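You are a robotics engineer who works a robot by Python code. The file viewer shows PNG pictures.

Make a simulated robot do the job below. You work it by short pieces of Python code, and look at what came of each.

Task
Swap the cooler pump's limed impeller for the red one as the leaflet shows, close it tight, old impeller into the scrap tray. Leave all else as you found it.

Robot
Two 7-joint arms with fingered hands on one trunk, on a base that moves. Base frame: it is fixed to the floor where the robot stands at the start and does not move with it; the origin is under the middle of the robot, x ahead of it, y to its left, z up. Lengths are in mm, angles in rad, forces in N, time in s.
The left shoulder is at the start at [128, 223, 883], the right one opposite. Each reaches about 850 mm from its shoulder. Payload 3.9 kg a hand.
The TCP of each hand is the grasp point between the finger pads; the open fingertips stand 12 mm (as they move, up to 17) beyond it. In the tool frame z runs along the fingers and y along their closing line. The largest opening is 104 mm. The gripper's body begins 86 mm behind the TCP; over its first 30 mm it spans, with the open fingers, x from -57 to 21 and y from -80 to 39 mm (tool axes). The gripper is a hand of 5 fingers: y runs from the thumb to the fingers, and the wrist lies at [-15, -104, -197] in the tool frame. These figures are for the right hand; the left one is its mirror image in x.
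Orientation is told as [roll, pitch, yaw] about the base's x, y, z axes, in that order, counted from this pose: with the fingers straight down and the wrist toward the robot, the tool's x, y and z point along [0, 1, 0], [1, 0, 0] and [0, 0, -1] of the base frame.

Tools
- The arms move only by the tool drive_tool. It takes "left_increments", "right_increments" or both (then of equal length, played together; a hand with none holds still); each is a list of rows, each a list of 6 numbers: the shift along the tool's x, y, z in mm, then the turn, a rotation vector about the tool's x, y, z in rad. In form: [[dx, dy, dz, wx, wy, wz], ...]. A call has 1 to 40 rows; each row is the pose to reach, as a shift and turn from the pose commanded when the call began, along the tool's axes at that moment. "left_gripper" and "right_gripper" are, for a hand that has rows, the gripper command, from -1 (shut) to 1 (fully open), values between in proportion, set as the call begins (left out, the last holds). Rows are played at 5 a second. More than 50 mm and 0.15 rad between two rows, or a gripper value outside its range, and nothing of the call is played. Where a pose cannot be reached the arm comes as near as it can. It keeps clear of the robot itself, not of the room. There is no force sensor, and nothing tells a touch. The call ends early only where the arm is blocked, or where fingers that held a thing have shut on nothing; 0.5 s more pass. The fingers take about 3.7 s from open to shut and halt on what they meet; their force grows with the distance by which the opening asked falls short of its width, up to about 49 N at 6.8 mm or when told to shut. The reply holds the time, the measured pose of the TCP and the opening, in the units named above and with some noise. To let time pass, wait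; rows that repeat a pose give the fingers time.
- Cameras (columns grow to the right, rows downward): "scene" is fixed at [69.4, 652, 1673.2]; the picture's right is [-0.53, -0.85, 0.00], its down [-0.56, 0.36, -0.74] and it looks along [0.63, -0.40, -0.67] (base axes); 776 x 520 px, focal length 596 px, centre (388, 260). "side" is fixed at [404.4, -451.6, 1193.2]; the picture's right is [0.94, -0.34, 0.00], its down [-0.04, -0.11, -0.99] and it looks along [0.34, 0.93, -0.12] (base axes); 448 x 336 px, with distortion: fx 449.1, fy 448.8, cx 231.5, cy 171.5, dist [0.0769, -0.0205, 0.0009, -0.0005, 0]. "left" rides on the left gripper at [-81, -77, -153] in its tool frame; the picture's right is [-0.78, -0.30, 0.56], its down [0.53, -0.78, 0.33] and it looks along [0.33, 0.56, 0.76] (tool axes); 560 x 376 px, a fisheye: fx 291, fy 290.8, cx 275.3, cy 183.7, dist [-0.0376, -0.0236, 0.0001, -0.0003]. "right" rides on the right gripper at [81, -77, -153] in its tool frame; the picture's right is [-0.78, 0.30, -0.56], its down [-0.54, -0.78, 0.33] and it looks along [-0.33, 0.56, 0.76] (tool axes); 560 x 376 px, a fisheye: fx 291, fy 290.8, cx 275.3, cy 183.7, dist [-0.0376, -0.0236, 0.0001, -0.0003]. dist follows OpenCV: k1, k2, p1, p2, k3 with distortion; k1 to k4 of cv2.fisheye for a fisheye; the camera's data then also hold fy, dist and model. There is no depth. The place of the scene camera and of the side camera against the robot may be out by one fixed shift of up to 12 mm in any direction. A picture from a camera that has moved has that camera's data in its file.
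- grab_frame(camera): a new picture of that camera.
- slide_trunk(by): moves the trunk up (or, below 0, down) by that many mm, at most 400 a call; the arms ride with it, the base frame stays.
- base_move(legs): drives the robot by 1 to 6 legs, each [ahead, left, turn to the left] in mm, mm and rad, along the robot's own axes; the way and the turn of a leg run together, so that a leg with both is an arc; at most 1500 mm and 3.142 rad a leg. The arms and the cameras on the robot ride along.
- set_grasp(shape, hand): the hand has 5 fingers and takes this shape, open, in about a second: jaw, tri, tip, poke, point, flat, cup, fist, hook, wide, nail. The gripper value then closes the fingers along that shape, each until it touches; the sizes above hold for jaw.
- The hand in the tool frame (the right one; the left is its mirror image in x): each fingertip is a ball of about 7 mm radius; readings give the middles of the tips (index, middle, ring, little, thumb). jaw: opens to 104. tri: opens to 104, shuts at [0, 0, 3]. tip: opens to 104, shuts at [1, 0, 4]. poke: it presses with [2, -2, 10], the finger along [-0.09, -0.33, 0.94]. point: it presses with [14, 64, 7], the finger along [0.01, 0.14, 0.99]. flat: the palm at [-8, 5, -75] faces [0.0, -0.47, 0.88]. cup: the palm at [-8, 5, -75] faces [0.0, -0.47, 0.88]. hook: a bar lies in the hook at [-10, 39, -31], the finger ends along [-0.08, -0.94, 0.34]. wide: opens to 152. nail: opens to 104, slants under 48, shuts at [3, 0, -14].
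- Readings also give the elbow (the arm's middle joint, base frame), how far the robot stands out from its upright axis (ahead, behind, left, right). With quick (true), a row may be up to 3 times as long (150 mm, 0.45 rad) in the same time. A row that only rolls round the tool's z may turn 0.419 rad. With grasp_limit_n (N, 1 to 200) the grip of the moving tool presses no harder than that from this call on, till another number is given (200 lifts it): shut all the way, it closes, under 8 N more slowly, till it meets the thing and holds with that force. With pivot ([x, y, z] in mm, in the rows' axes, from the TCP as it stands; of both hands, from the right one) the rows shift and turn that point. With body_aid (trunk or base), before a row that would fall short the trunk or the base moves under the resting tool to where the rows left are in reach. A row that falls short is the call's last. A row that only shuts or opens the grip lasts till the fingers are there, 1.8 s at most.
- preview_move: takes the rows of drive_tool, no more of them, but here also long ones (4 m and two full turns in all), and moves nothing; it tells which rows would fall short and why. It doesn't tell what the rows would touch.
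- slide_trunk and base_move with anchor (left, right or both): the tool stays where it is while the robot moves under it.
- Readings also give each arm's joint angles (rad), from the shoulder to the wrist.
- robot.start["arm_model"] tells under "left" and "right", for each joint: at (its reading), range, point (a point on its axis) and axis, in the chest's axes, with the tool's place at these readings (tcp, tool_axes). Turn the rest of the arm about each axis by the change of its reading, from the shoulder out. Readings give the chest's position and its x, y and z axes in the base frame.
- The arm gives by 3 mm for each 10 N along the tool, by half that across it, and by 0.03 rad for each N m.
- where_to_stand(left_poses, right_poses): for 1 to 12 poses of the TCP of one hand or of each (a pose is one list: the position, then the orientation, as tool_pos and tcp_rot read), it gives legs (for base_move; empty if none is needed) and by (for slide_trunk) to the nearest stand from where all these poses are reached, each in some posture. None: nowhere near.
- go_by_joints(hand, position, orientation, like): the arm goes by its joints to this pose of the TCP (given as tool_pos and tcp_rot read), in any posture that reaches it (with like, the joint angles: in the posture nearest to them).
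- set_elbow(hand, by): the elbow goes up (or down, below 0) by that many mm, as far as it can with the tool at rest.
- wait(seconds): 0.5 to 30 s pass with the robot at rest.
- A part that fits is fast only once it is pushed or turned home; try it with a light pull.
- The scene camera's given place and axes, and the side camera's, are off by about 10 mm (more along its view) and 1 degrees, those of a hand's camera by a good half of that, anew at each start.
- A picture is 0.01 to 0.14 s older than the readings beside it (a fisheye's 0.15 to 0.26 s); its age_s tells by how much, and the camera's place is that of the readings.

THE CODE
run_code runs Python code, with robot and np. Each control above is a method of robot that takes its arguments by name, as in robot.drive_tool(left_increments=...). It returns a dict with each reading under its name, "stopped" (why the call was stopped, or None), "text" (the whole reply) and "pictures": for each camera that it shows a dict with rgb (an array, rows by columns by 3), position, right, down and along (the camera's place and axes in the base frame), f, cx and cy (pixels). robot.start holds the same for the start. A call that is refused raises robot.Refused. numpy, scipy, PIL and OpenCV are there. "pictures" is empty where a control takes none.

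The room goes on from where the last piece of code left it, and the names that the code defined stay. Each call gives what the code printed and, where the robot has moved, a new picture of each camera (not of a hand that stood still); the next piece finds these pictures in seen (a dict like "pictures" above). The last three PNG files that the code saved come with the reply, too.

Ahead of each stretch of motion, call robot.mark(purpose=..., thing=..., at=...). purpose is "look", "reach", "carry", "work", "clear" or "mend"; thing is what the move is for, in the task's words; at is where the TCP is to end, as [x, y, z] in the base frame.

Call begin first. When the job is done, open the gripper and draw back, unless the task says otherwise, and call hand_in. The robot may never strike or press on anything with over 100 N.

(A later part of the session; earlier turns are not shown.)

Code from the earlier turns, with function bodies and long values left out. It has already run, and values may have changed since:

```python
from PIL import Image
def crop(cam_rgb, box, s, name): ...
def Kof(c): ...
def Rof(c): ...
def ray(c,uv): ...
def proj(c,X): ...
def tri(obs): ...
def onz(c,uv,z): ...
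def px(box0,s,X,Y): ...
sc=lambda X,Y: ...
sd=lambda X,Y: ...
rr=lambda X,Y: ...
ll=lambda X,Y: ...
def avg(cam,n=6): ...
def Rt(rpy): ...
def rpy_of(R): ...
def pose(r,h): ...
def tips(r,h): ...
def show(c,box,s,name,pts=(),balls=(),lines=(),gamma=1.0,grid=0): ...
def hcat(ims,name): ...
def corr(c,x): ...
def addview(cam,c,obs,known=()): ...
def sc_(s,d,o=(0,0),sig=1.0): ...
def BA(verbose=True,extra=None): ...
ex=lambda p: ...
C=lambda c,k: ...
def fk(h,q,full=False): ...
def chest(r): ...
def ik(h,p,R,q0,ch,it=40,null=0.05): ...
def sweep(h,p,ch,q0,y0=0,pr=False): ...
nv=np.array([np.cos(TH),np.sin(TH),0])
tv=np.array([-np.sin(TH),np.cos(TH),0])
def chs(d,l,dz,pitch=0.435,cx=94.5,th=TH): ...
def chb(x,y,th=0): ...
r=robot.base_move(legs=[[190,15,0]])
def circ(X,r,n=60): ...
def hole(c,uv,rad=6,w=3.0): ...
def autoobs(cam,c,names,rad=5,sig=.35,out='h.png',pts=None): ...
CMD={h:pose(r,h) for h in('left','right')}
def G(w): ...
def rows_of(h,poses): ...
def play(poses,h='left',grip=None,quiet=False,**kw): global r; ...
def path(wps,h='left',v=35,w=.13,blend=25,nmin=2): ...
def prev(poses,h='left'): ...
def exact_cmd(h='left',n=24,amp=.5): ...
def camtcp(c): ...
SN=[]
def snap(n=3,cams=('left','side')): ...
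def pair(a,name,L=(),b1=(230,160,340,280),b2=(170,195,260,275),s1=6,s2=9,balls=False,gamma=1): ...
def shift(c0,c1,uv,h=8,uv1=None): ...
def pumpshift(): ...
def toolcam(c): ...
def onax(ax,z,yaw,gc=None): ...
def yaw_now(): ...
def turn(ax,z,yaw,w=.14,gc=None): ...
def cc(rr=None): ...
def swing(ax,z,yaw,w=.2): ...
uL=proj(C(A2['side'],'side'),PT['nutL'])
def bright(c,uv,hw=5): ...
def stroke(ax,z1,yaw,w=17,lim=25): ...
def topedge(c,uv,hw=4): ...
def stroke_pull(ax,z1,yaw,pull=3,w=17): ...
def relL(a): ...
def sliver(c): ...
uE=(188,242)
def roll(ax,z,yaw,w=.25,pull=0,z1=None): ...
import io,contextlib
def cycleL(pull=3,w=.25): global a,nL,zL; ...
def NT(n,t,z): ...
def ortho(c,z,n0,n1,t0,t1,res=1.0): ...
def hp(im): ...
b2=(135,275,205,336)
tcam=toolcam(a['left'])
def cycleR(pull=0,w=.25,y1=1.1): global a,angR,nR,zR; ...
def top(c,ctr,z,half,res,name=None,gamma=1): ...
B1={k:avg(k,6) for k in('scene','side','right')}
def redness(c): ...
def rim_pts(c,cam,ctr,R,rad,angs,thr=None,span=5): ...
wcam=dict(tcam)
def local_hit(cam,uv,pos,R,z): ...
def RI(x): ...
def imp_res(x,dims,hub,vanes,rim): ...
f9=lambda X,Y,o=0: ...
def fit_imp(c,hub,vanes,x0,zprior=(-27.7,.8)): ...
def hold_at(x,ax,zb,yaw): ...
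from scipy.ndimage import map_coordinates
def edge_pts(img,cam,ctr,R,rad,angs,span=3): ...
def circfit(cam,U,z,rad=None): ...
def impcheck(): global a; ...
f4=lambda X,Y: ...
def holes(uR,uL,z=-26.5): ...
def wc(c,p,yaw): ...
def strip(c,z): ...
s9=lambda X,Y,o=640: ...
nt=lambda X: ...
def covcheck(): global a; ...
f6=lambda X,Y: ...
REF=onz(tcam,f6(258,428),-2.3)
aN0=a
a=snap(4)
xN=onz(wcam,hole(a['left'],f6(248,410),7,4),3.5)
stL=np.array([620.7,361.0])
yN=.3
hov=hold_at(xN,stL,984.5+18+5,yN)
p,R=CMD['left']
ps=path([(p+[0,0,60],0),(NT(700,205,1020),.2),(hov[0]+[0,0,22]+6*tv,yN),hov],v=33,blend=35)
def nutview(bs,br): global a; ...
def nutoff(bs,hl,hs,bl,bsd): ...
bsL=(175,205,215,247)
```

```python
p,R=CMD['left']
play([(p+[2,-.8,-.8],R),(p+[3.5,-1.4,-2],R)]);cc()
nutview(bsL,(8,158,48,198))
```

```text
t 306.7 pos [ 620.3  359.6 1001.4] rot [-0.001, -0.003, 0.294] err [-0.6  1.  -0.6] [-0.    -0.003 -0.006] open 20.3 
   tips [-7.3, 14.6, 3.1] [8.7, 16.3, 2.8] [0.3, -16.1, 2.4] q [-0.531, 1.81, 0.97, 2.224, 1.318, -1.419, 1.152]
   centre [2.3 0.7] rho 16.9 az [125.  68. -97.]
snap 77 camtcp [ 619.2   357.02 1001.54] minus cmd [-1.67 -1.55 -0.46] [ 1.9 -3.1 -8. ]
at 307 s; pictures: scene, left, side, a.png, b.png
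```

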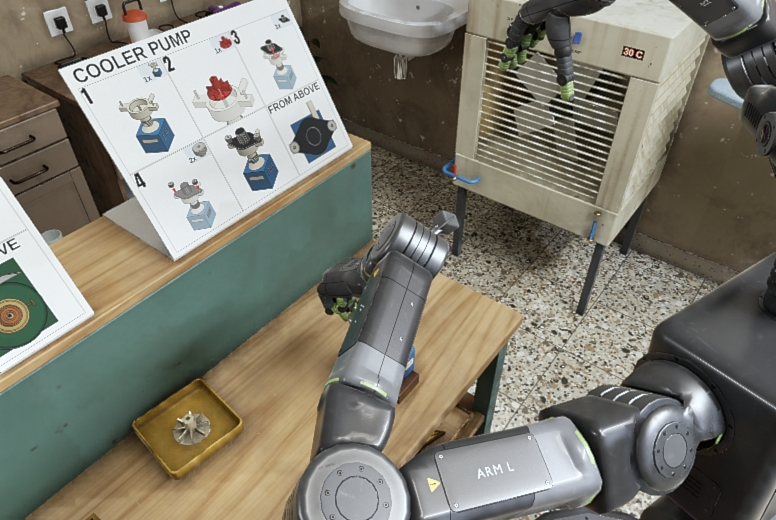

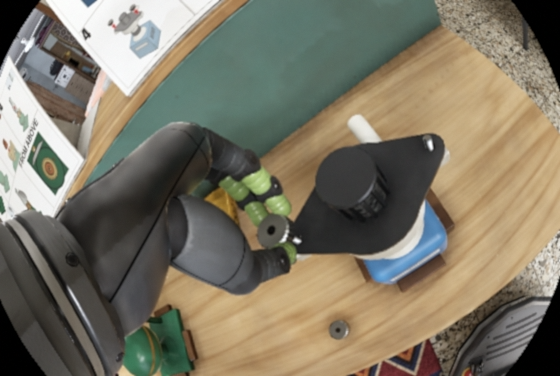

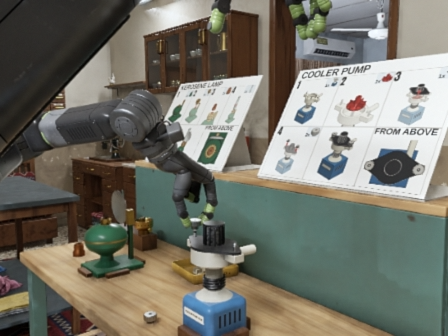

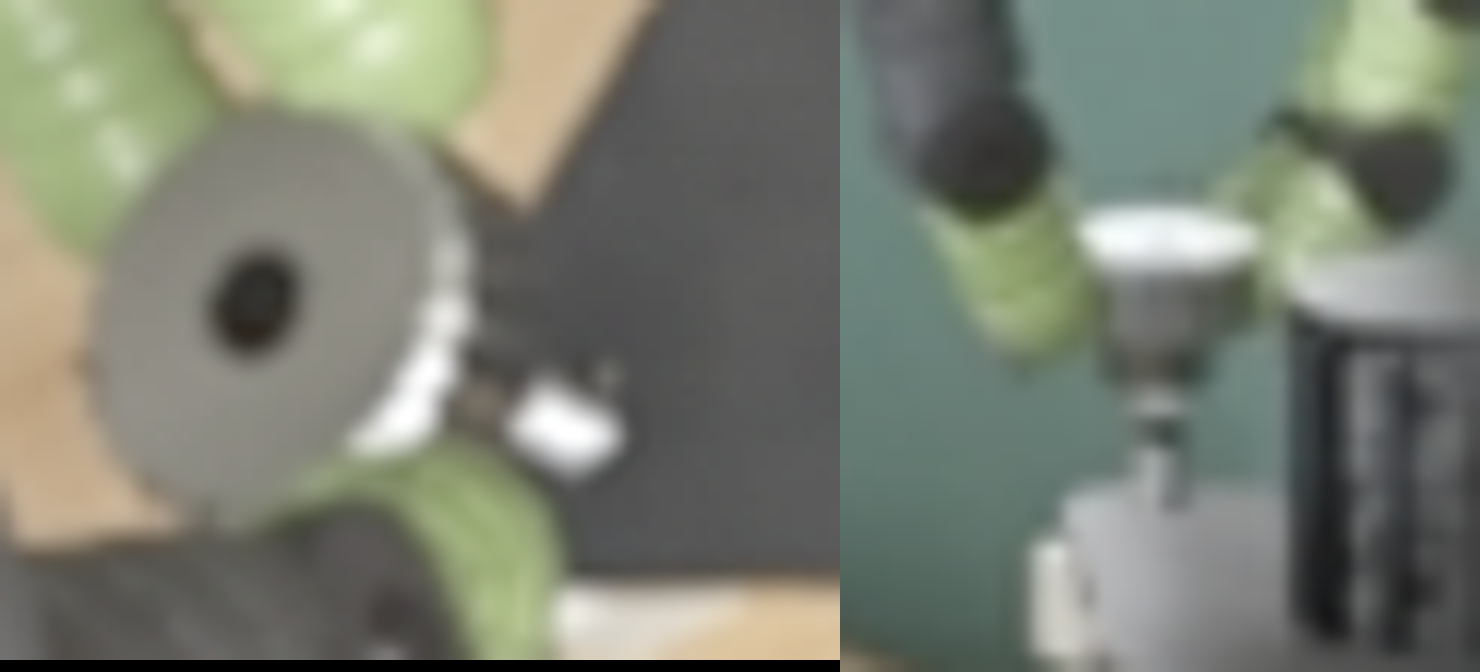

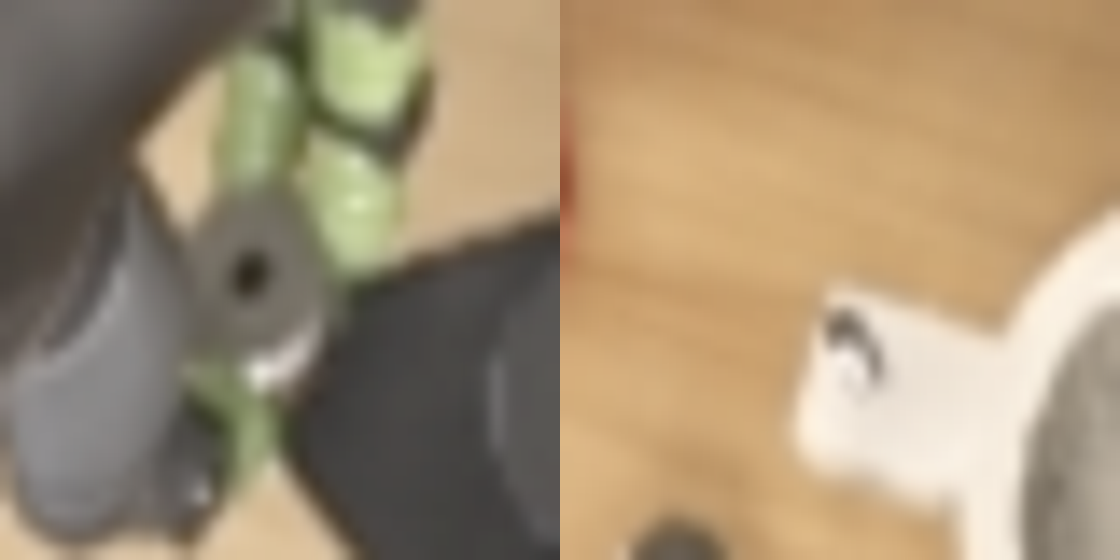

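```python
d=nutoff(bsL,(255,300),(1164,233),(588,418),(1160,503))
aH=a
robot.mark(purpose='work',thing='left cover nut',at=[621,359,986])
p,R=CMD['left'];dy=float(np.clip(d[1]*.6,-.8,.8))
play([(p+[0,dy,-z],R) for z in(1.2,3,5,7)]);cc()
nutview(bsL,(8,158,48,198));print(shift(aH['left'],a['left'],(271,229),7))
```

```text
hole [ 621.     358.808 1004.378] [0.5 0.5] stud foot [619.848 356.211 972.744] [0.864 0.864]
stud-hole [ -1.151  -2.597 -31.634] hand cam only [ -0.791  -2.661 -31.634]
t 308.0 pos [620.4 359.1 994.5] rot [-0.001, -0.003, 0.294] err [-0.5  1.3 -0.5] [-0.    -0.003 -0.006] open 20.5 
   tips [-7.3, 14.6, 3.1] [9.4, 15.7, 2.9] [0.3, -16.1, 2.4] q [-0.539, 1.805, 0.96, 2.231, 1.3, -1.407, 1.159]
   centre [2.  0.6] rho 16.8 az [124.  64. -96.]
snap 78 camtcp [618.94 358.52 994.6 ] minus cmd [-1.93  0.76 -0.4 ] [ 2.1 -1.7 -6.6]
[-0.1  0.2  1. ]
at 308 s; pictures: scene, left, side, a.png, b.png
```

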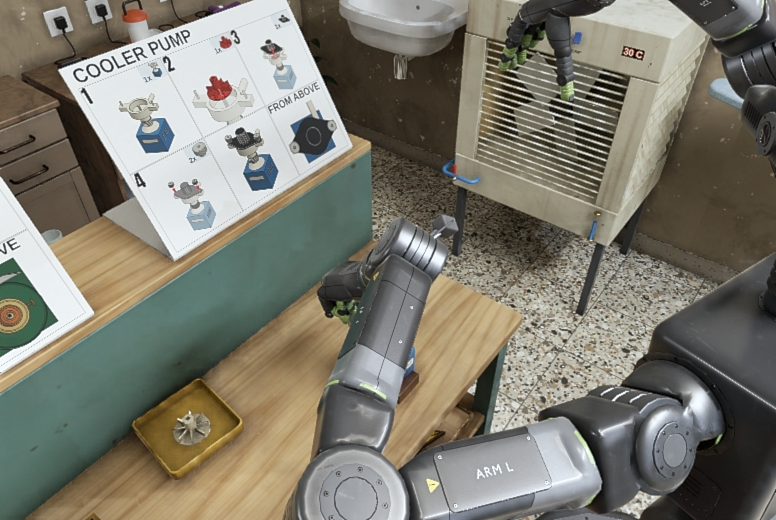

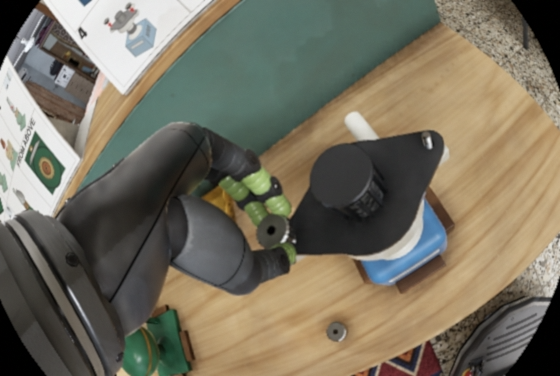

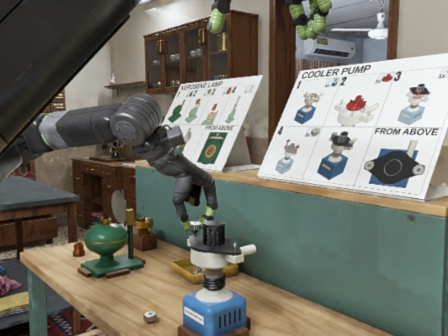

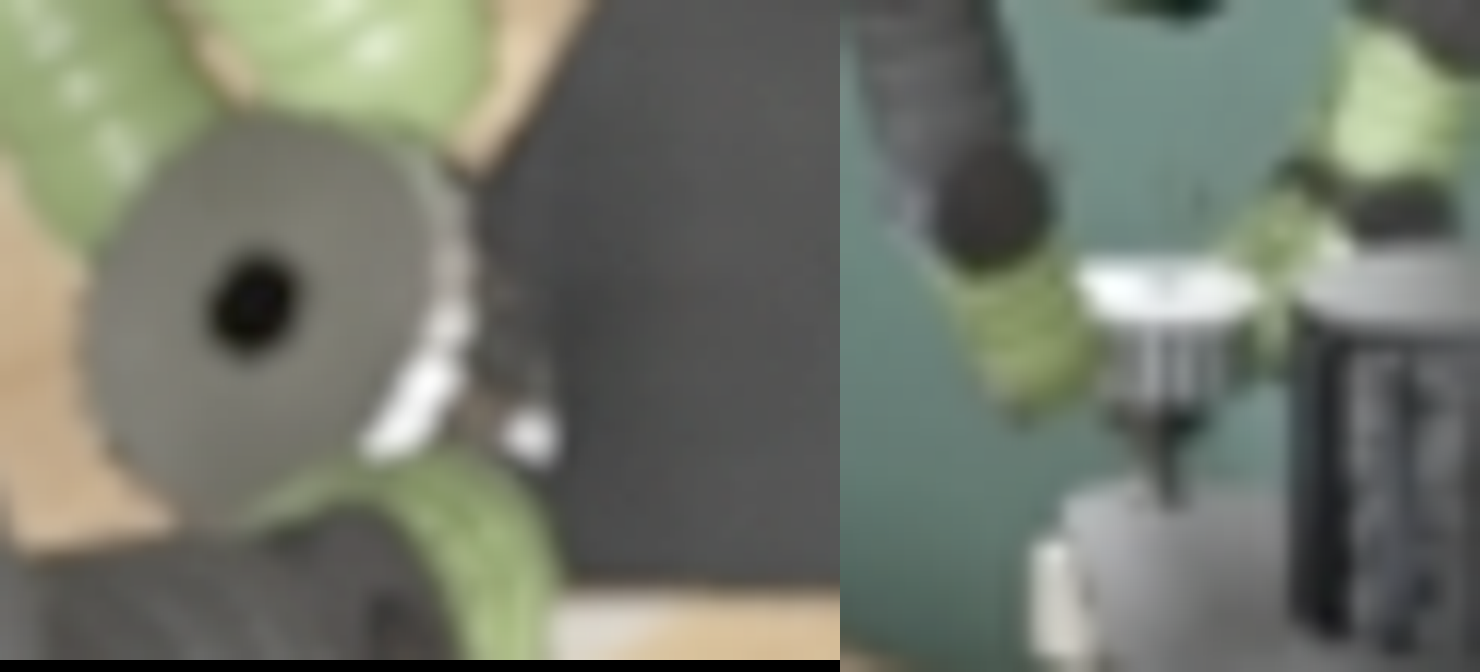

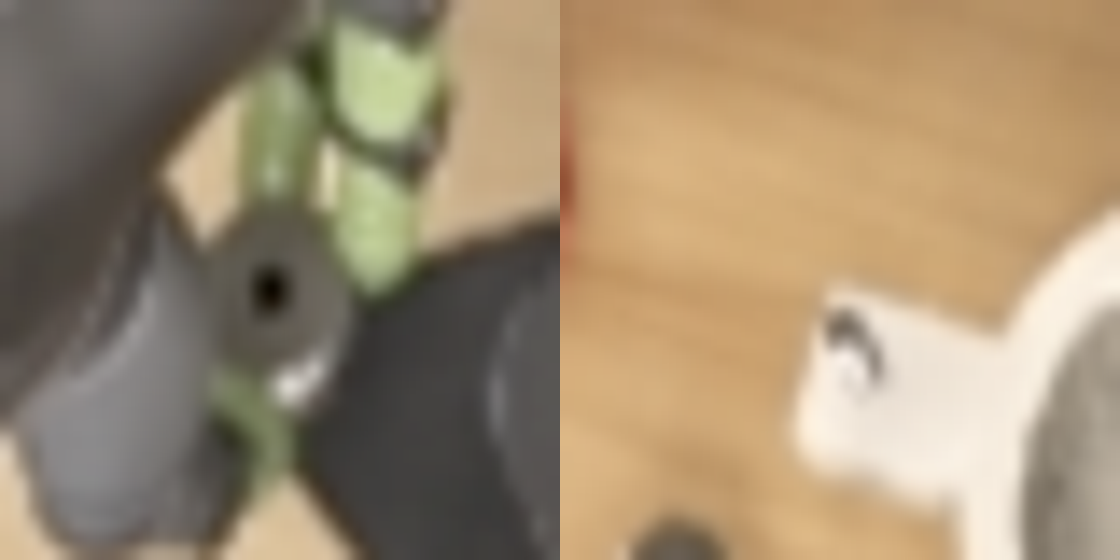

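```python
axL=np.array([620.4,360.4])
p,R=CMD['left']
dn=[(p+[-.2,.6,-z],R) for z in(2,4.5,6.3)]
keep=CMD['left'];CMD['left']=dn[-1];ps=dn+turn(axL,988.2,-.52);CMD['left']=keep
play(ps);cc()
a=snap(4);pair(a,'a.png');print('height px',topedge(a['side'],(uL[0],uL[1]-2)));pumpshift()
```

```text
t 310.5 pos [619.  360.3 990.6] rot [0.004, -0.004, -0.519] err [-0.3  0.4  2.4] [ 0.001 -0.005  0.001] open 18.7 
   tips [-7.7, 14.3, 2.6] [9.4, 15.7, 2.9] [-0.9, -16.4, 0.8] q [-0.522, 1.667, 0.925, 2.042, 1.738, -1.136, 0.042]
   centre [2.  0.4] rho 17.0 az [ 125.   64. -100.]
snap 79 camtcp [619.1  359.89 990.1 ] minus cmd [-0.2   0.01  1.9 ] [ 3.7 -7.2 -1. ]
height px 225.59
side nutL[-0.7  -1.9   0.83] nutR[0.2  6.   0.48] knob[4.   0.1  0.43] earR[-0.3   0.4   0.91] spout[-0.1   0.2   0.98] label[0.  0.4 1. ]
right nutL[-1.    0.6   0.45] nutR[3.5  2.9  0.78] knob[ 1.1  -0.2   0.52] earR[0.7  0.5  0.77] spout[0.8 0.4 1. ] label[0.4  0.   0.99]
scene nutL[6.   4.8  0.15] nutR[-6.   -4.4   0.51] knob[1.5  0.4  0.49] earR[1.2  1.1  0.82] spout[1.4  3.8  0.49] label[ 0.8  -0.1   0.99]
at 311 s; pictures: scene, left, side, a.png
```

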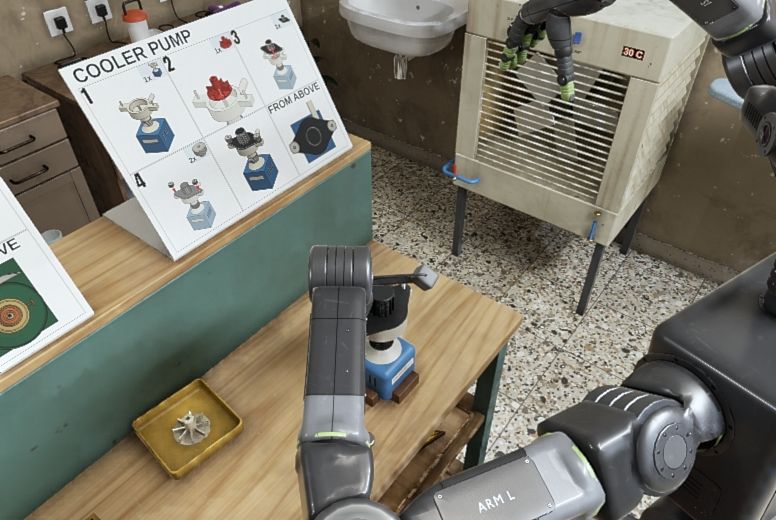

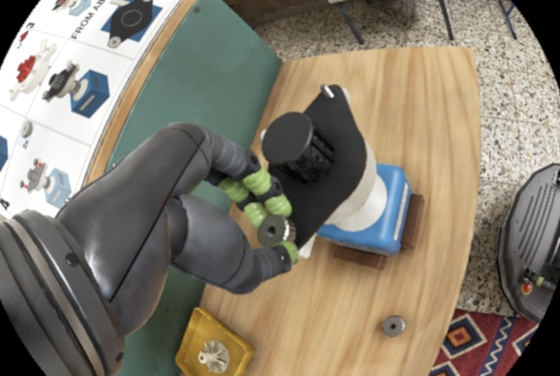

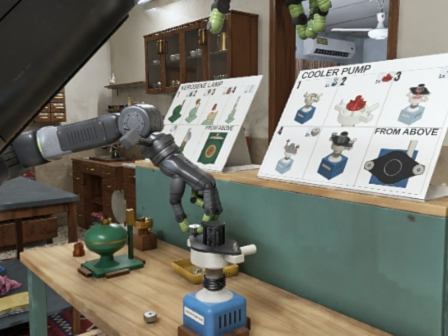

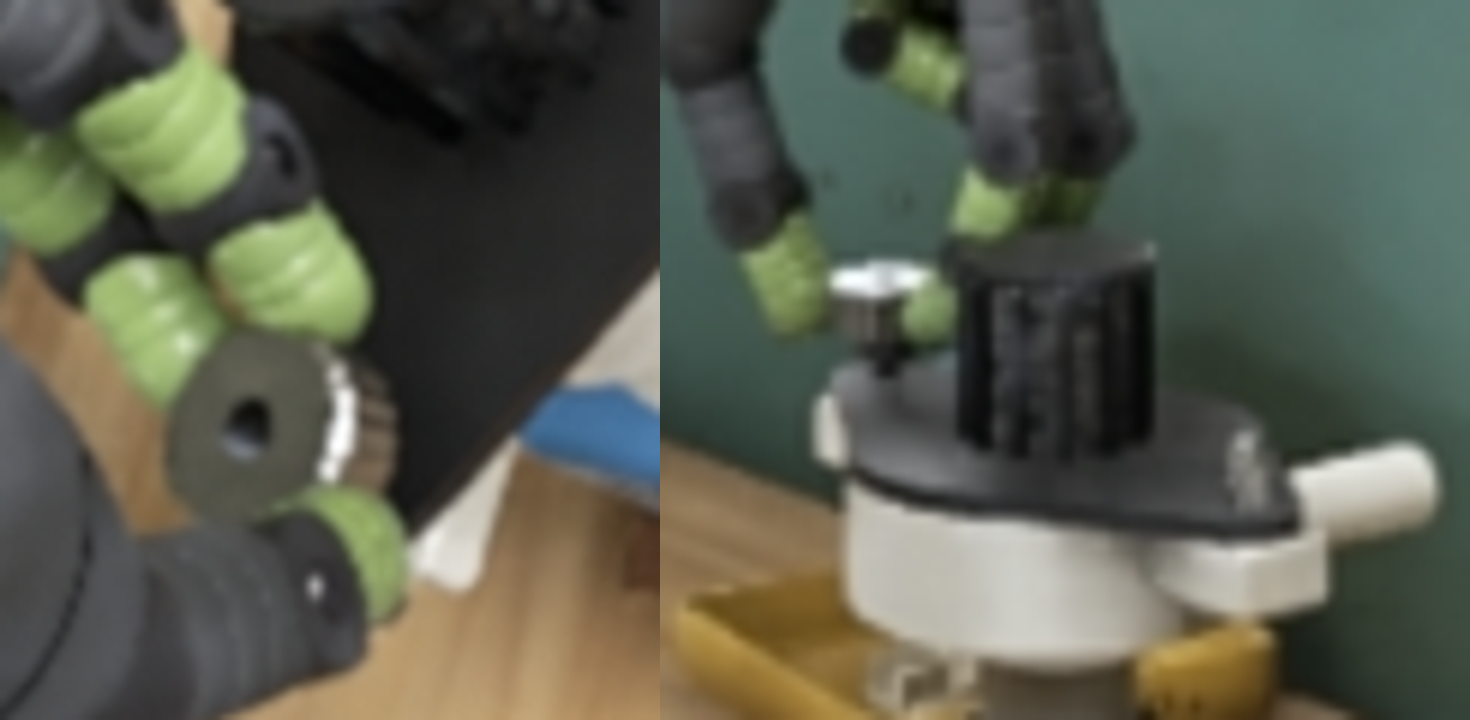

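```python
zL=990.3;angL=.82;TL=[]
def tightL(w=.25,grip=16.5,lim=25):
    global zL,angL,a
    buf=io.StringIO()
    with contextlib.redirect_stdout(buf):
        play([CMD['left']]+roll(axL,zL,1.42,.25),grip=G(34),quiet=True);st=r['stopped']
        o=avg('left',1);off=onz(tcam,hole(o,f6(258,428),8,4),-2.3)-REF
        if not st:
            play([CMD['left']]+roll(axL,zL-.3,-.52,w,0,zL-.8),grip=G(grip),grasp_limit_n=lim);zL=max(986.9,zL-.3);angL+=1.94;cc()
        a=snap(3);pair(a,'a.png');TL.append(a)
    d=(camtcp(a['left'])[0]+r['left_tool_pos'])/2-CMD['left'][0]
    print('t',r['t'],'turns %.2f'%(angL/6.283),'height',topedge(a['side'],(uL[0],uL[1]-1)),'ear',shift(SN[4]['side'],a['side'],uE,4),'off',off[:2].round(1),'err',d.round(1),[l for l in buf.getvalue().split('\n') if 'centre' in l])
    if r['stopped']: print(buf.getvalue())
for i in range(3):
    tightL(.2 if i==0 else .25)
    if r['stopped']: break
```

```text
t 317.6 turns 0.44 height 226.02 ear [-0.5   0.5   0.98] off [-0.2  1.9] err [-0.6  1.  -0.7] ['   centre [1.2 0.9] rho 16.8 az [127.  64. -93.]']
t 324.2 turns 0.75 height 225.2 ear [ 0.   -0.2   0.99] off [-0.3  3.5] err [ 0.4 -0.3  1.4] ['   centre [-0.8  1.8] rho 16.9 az [119.  55. -89.]']
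t 330.5 turns 1.06 height 225.64 ear [0.2  0.   0.98] off [-0.1  3.3] err [-0.6 -0.5 -0. ] ['   centre [1.3 1.9] rho 16.7 az [130.  64. -95.]']
at 330 s; pictures: scene, side, a.png
```

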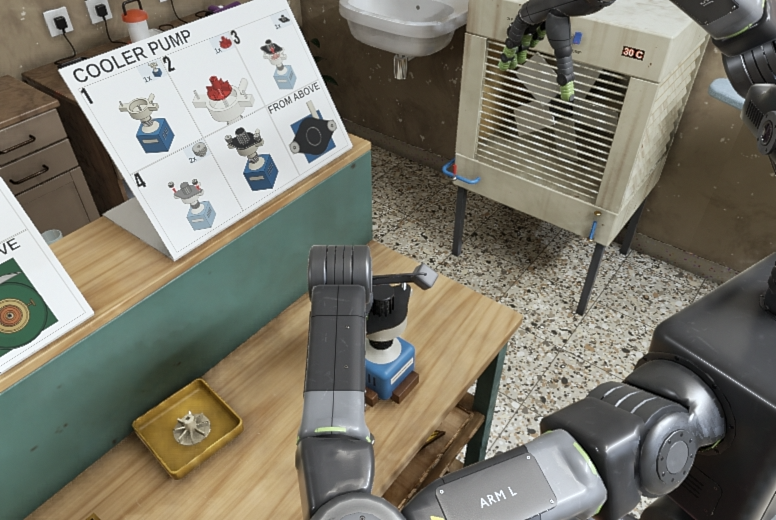

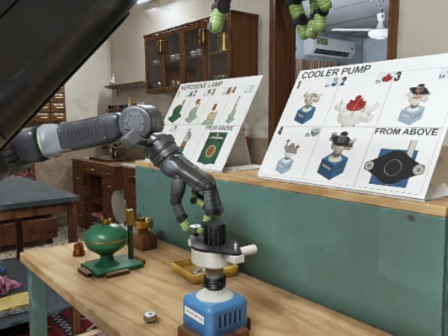

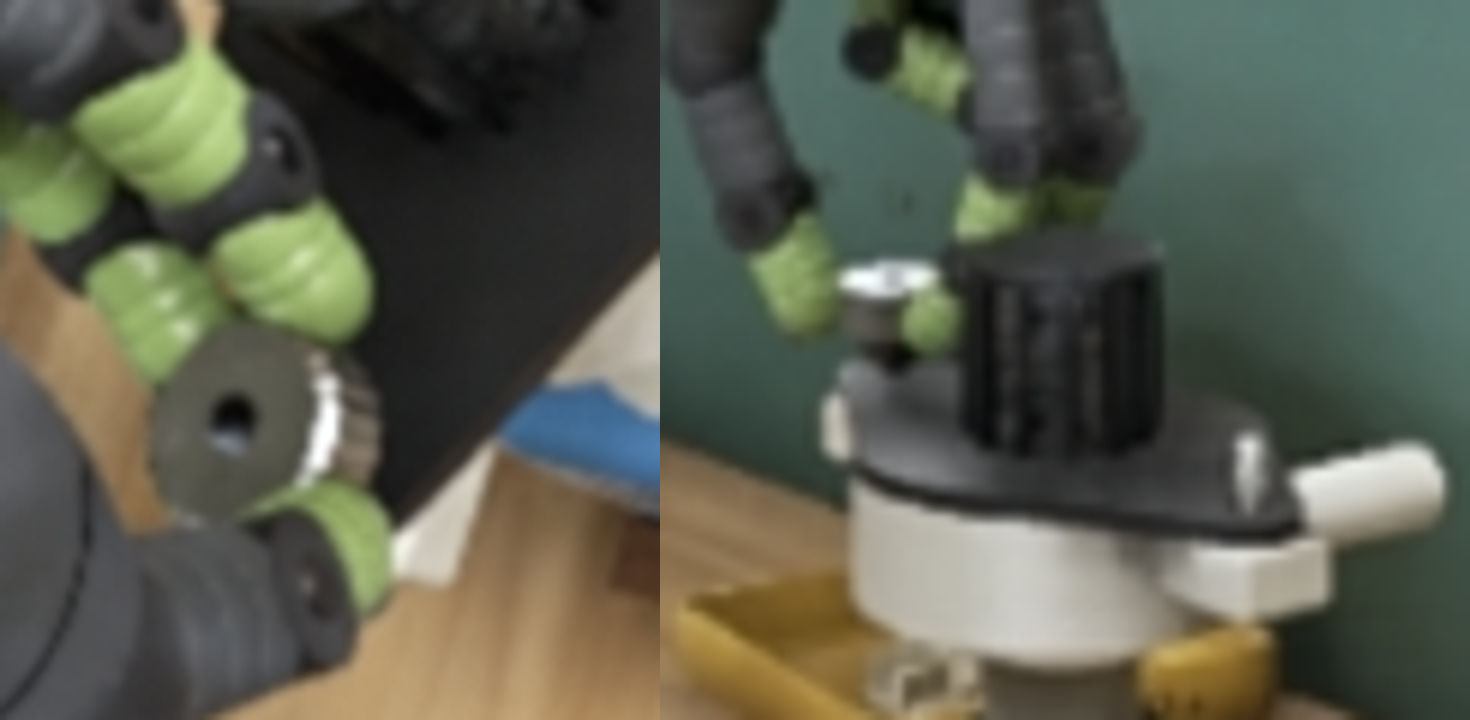

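```python
axL=np.array([620.8,362.2])
for i in range(3):
    tightL()
    if r['stopped']: break
hcat([show(s['side'],(182,212,208,248),12,None,gamma=.6) for s in [SN[79],TL[2],TL[4],TL[5],SN[4]]],'b.png')
```

```text
t 337.2 turns 1.37 height 226.25 ear [-0.6   0.2   0.98] off [-2.3  1.8] err [-0.5  0.7  0. ] ['   centre [0.2 1.7] rho 16.6 az [122.  54. -91.]']
t 343.9 turns 1.67 height 226.41 ear [-0.6   0.4   0.98] off [-0.2  0.5] err [ 0.  -1.7 -0.5] ['   centre [1.9 0.1] rho 17.1 az [128.  72. -97.]']
t 350.4 turns 1.98 height 226.67 ear [-0.5   0.5   0.98] off [-1.   1.3] err [-1.  -0.3  0.7] ['   centre [2.3 1.2] rho 17.0 az [127.  62. -97.]']
at 350 s; pictures: scene, side, a.png, b.png
```

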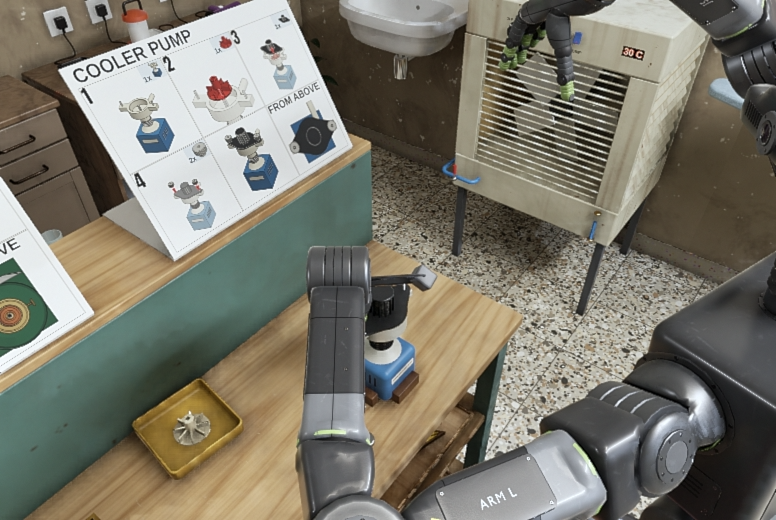

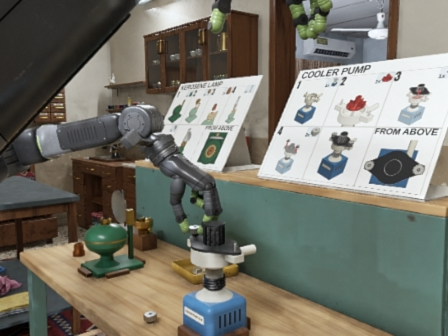

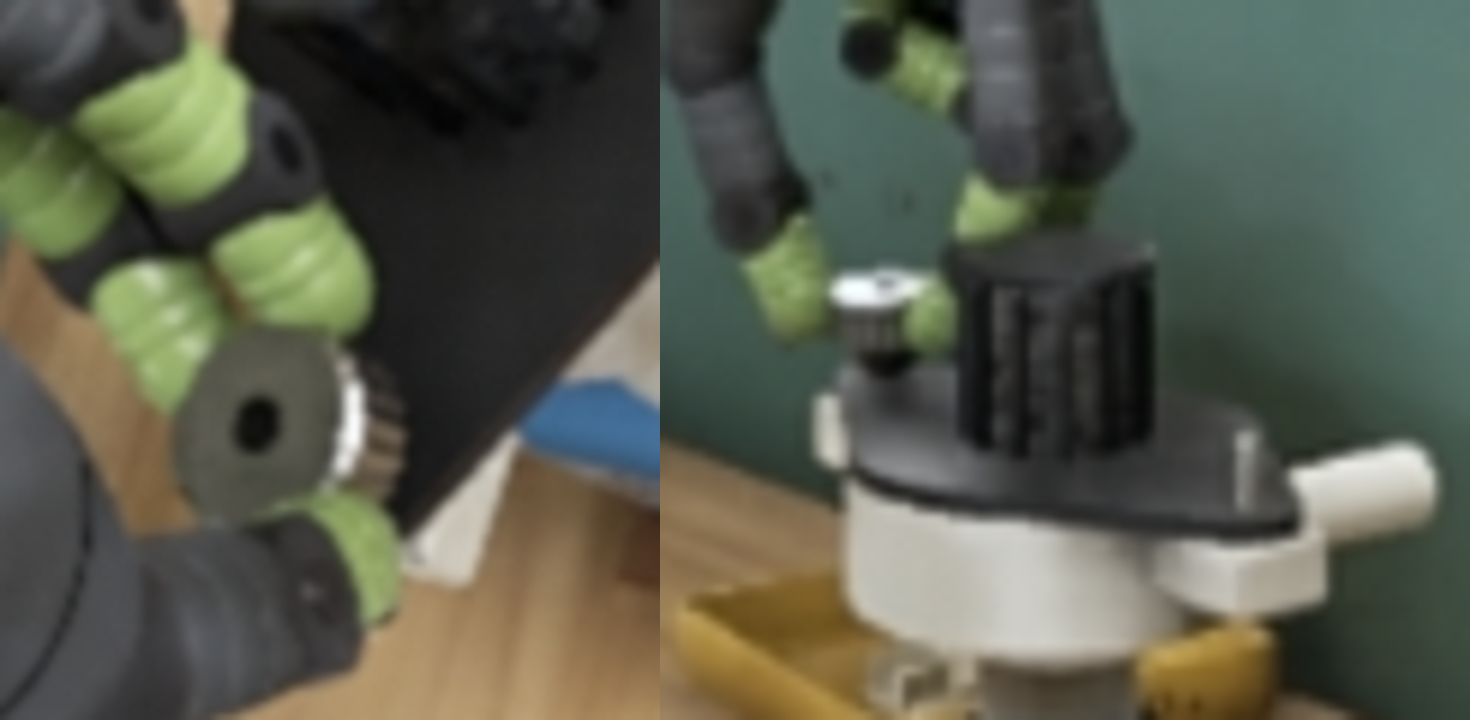

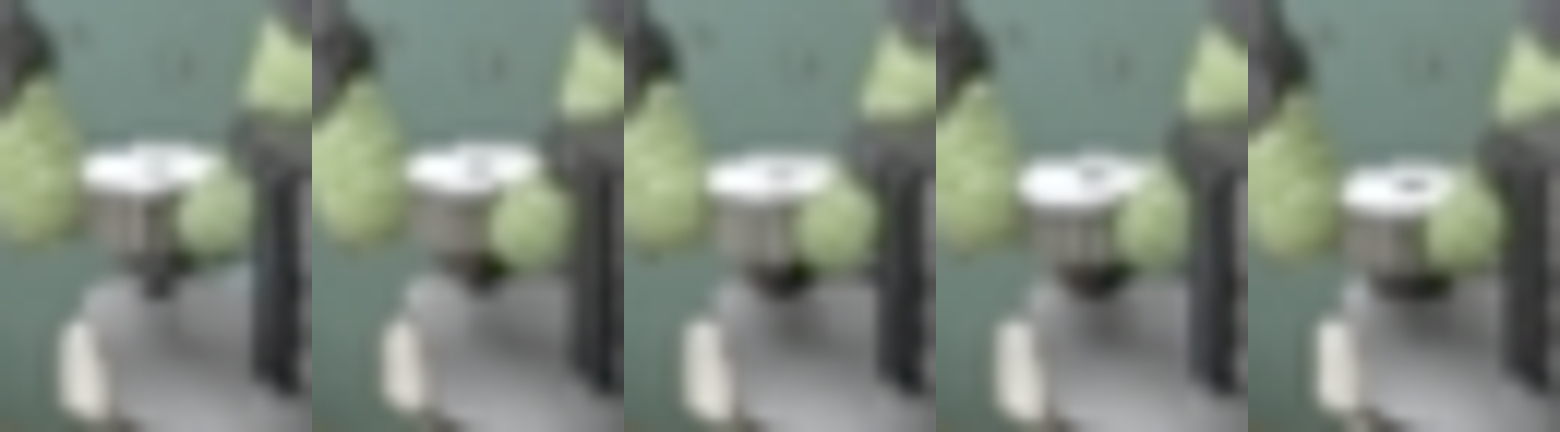

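```python
for i in range(6):
    tightL()
    if r['stopped']: break
hcat([show(s['side'],(182,212,208,248),12,None,gamma=.6) for s in [TL[5],TL[-4],TL[-2],TL[-1],SN[4]]],'b.png')
```

```text
t 357.3 turns 2.29 height 226.78 ear [-0.6   0.4   0.98] off [-0.5  0.7] err [-0.9 -1.2 -0.2] ['   centre [ 1.3 -0.4] rho 18.0 az [121.  64. -93.]']
t 363.9 turns 2.60 height 226.75 ear [-0.2   0.2   0.99] off [0.2 1.2] err [-0.4 -1.5 -0.2] ['   centre [1.4 1.4] rho 16.7 az [124.  59. -96.]']
t 370.6 turns 2.91 height 226.98 ear [-0.7   0.3   0.98] off [-0.3  1.1] err [-0.5 -2.1  0.6] ['   centre [ 2.1 -0.7] rho 18.3 az [129.  68. -96.]']
t 377.2 turns 3.22 height 227.08 ear [-0.5   0.3   0.98] off [1.2 1. ] err [-1.8 -2.3  1.4] ['   centre [ 2.6 -0.1] rho 16.8 az [131.  64. -99.]']
t 383.8 turns 3.53 height 227.14 ear [-0.1   0.1   0.99] off [-0.5  1.6] err [ 0.1 -0.1  0.7] ['   centre [1.3 1. ] rho 17.5 az [125.  59. -93.]']
t 390.4 turns 3.84 height 227.54 ear [-0.4   0.3   0.98] off [-0.2  1.6] err [-0.4 -0.6  0.3] ['   centre [1.4 1.1] rho 17.9 az [126.  63. -93.]']
at 390 s; pictures: scene, side, a.png, b.png
```

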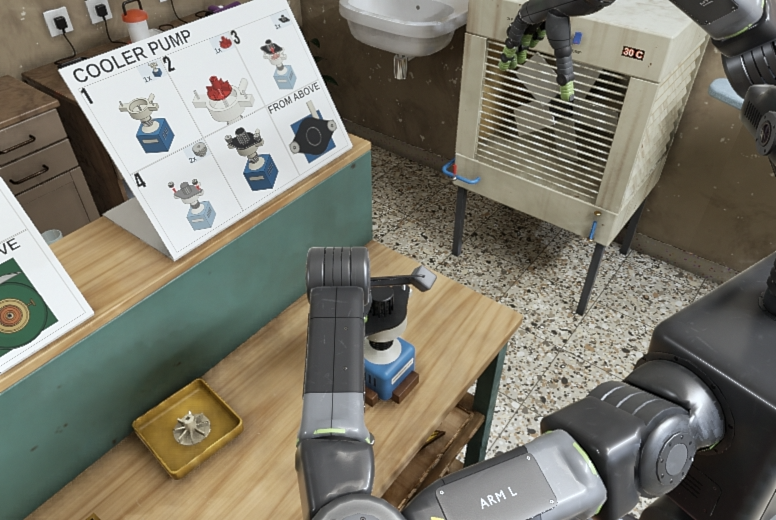

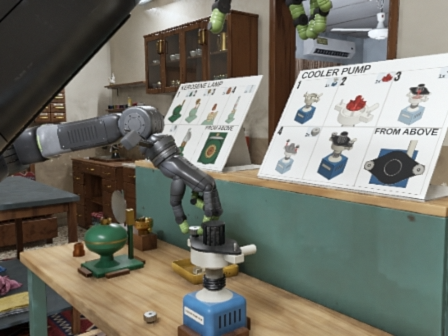

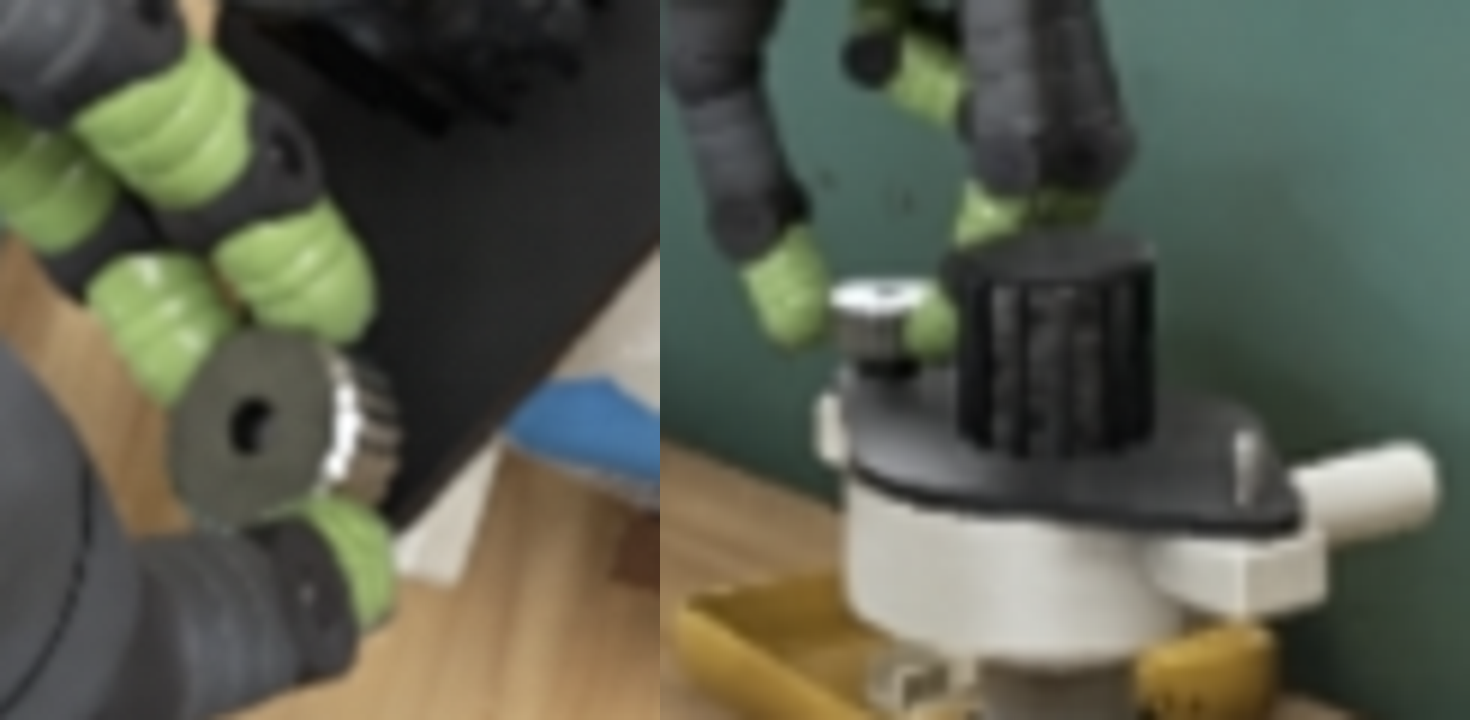

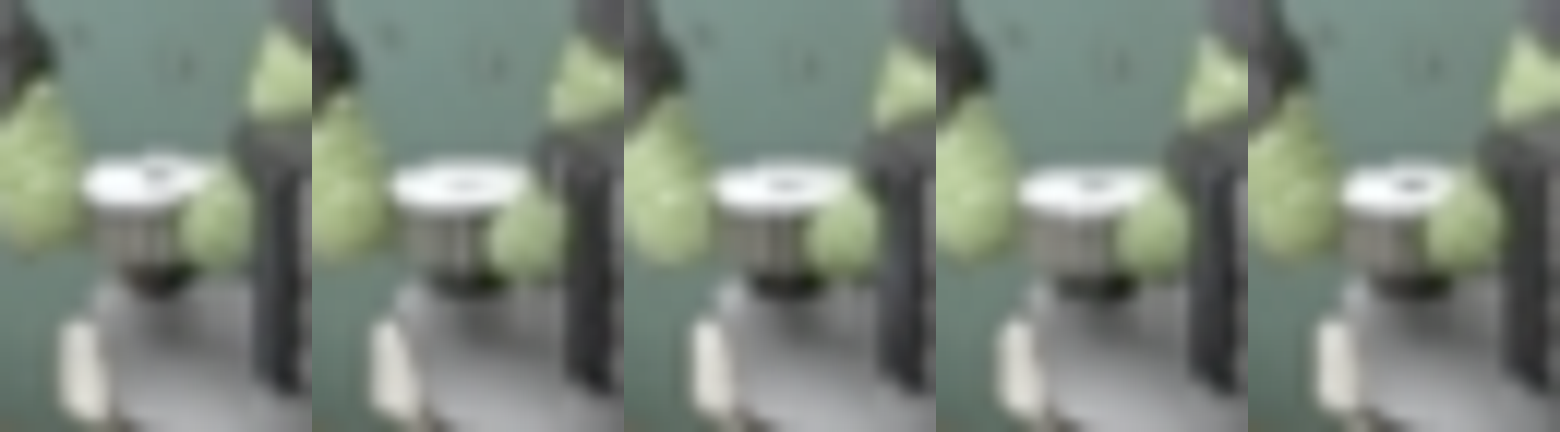

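```python
play([CMD['left']]+roll(axL,986.8,1.42,.25),grip=G(34),quiet=True)
play([CMD['left']]+turn(axL,986.5,.15),grip=G(15),grasp_limit_n=25);cc();angL+=1.27
a=snap(4);pair(a,'a.png')
def pumprot(ref,c): print('earL',shift(ref,c,uE,4),'earR',shift(ref,c,(238,258),5),'spout',shift(ref,c,(251,248),5),'label',shift(ref,c,(194,315),8))
pumprot(TL[-1]['side'],a['side']);print(angL/6.283)
```

```text
t 393.6 pos [622.2 360.8 987.8] rot [-0.006, 0.003, 1.419] err [ 0.5 -0.6  1. ] [-0.004 -0.005 -0.001] open 35.1 
t 397.4 pos [620.  360.3 986.5] rot [0.005, -0.008, 0.145] err [-0.3 -0.8  0. ] [ 0.006 -0.007 -0.005] open 16.6 
   tips [-9.2, 14.2, 3.8] [9.0, 16.0, 4.1] [-0.6, -15.8, 1.5] q [-0.351, 1.78, 0.724, 2.224, 1.328, -1.269, 0.99]
   centre [1.3 1. ] rho 16.9 az [128.  63. -96.]
snap 92 camtcp [619.82 360.46 986.44] minus cmd [-0.44 -0.65 -0.06] [ 7.  -6.  -6.2]
earL [0.   0.   0.99] earR [0.   0.1  0.98] spout [0. 0. 1.] label [0. 0. 1.]
4.037879993633615
at 397 s; pictures: scene, left, side, a.png
```

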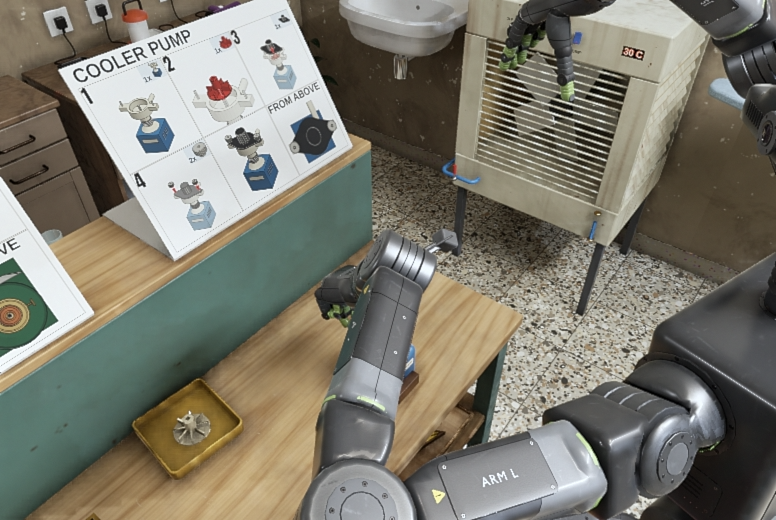

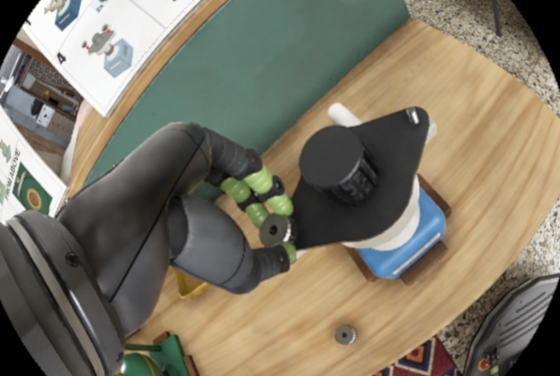

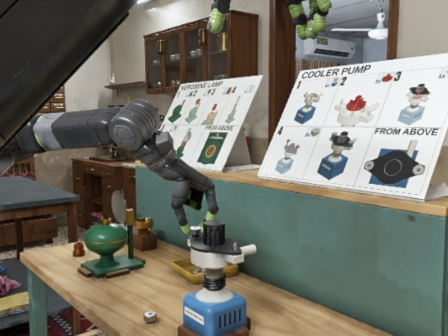

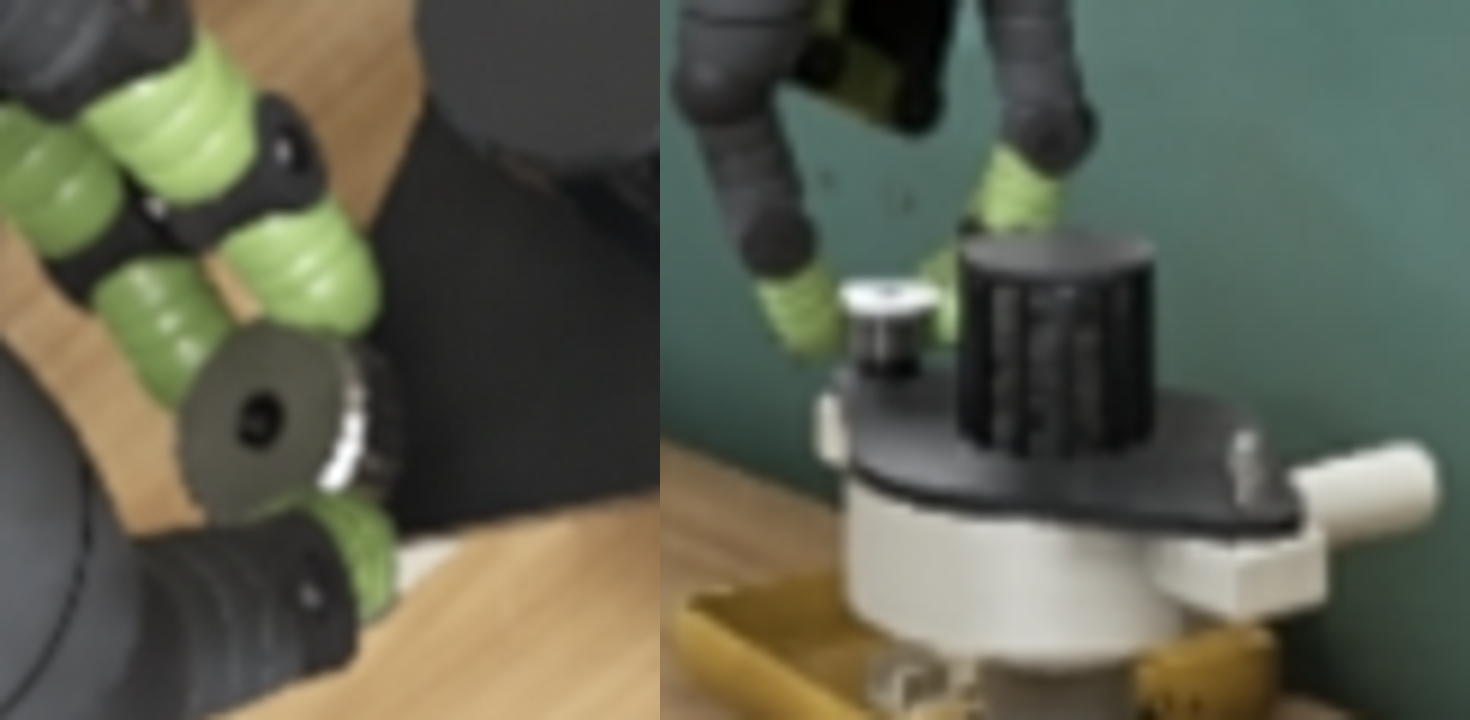

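```python
def ribs(c,N=None):
    h=hole(c,f6(255,425),8,4);X=onz(wcam,h,2.5);an=np.radians(np.arange(-175,-80,.5))
    g=c['rgb'].astype(np.float32).mean(2);rows=[]
    for z in np.arange(0,-12,-.25):
        U=proj(wcam,X+np.c_[12.6*np.cos(an),12.6*np.sin(an),z+0*an]);rows.append(map_coordinates(g,[U[:,1],U[:,0]],order=3))
    M=np.log(np.clip(np.array(rows),1,None)+10)
    from scipy.ndimage import gaussian_filter1d
    D=M-gaussian_filter1d(M,14,axis=1);w=np.hanning(len(an));pr=D[14:40].mean(0)*w
    sp={n:(pr*np.exp(-1j*n*an)).sum() for n in range(16,40)}
    n=N or max(sp,key=lambda k:abs(sp[k]))
    return n,round(float(-np.angle(sp[n])/2/np.pi),2),round(float(abs(sp[n])),1),Image.fromarray(np.clip(128+D*500,0,255).astype(np.uint8)).resize((950,144))
def vcat(ims,name):
    o=Image.new('RGB',(max(i.width for i in ims),sum(i.height+4 for i in ims)));y=0
    for i in ims:o.paste(i,(0,y));y+=i.height+4
    o.save(name)
a1=a
play(turn(axL,986.5,-.5));cc();angL+=.65
a=snap(4);pair(a,'a.png');pumprot(TL[-1]['side'],a['side']);print(topedge(a['side'],uL))
rs=[ribs(s['left']) for s in(SN[4],SN[6],TL[-1],a1,a)];print([x[:3] for x in rs]);vcat([x[3] for x in rs],'b.png')
```

```text
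t 399.1 pos [619.3 362.7 987.3] rot [0.007, -0.009, -0.504] err [-0.4  1.   0.8] [ 0.002 -0.011 -0.004] open 18.0 
   tips [-9.5, 13.6, 3.2] [9.9, 14.2, 3.7] [-0.9, -16.4, 2.0] q [-0.339, 1.679, 0.714, 2.051, 1.733, -1.098, 0.058]
   centre [0.6 0.3] rho 16.7 az [127.  56. -95.]
snap 93 camtcp [619.57 360.68 985.96] minus cmd [-0.13 -0.97 -0.54] [ 0.6 -8.8 -3.6]
earL [-0.2   0.1   0.99] earR [0.2  0.1  0.97] spout [-0.1  0.1  1. ] label [0.  0.1 1. ]
227.71
[(20, -0.15, 3.8), (25, -0.12, 7.8), (19, -0.23, 4.9), (23, 0.22, 3.2), (22, -0.01, 7.5)]
at 399 s; pictures: scene, left, side, a.png, b.png
```

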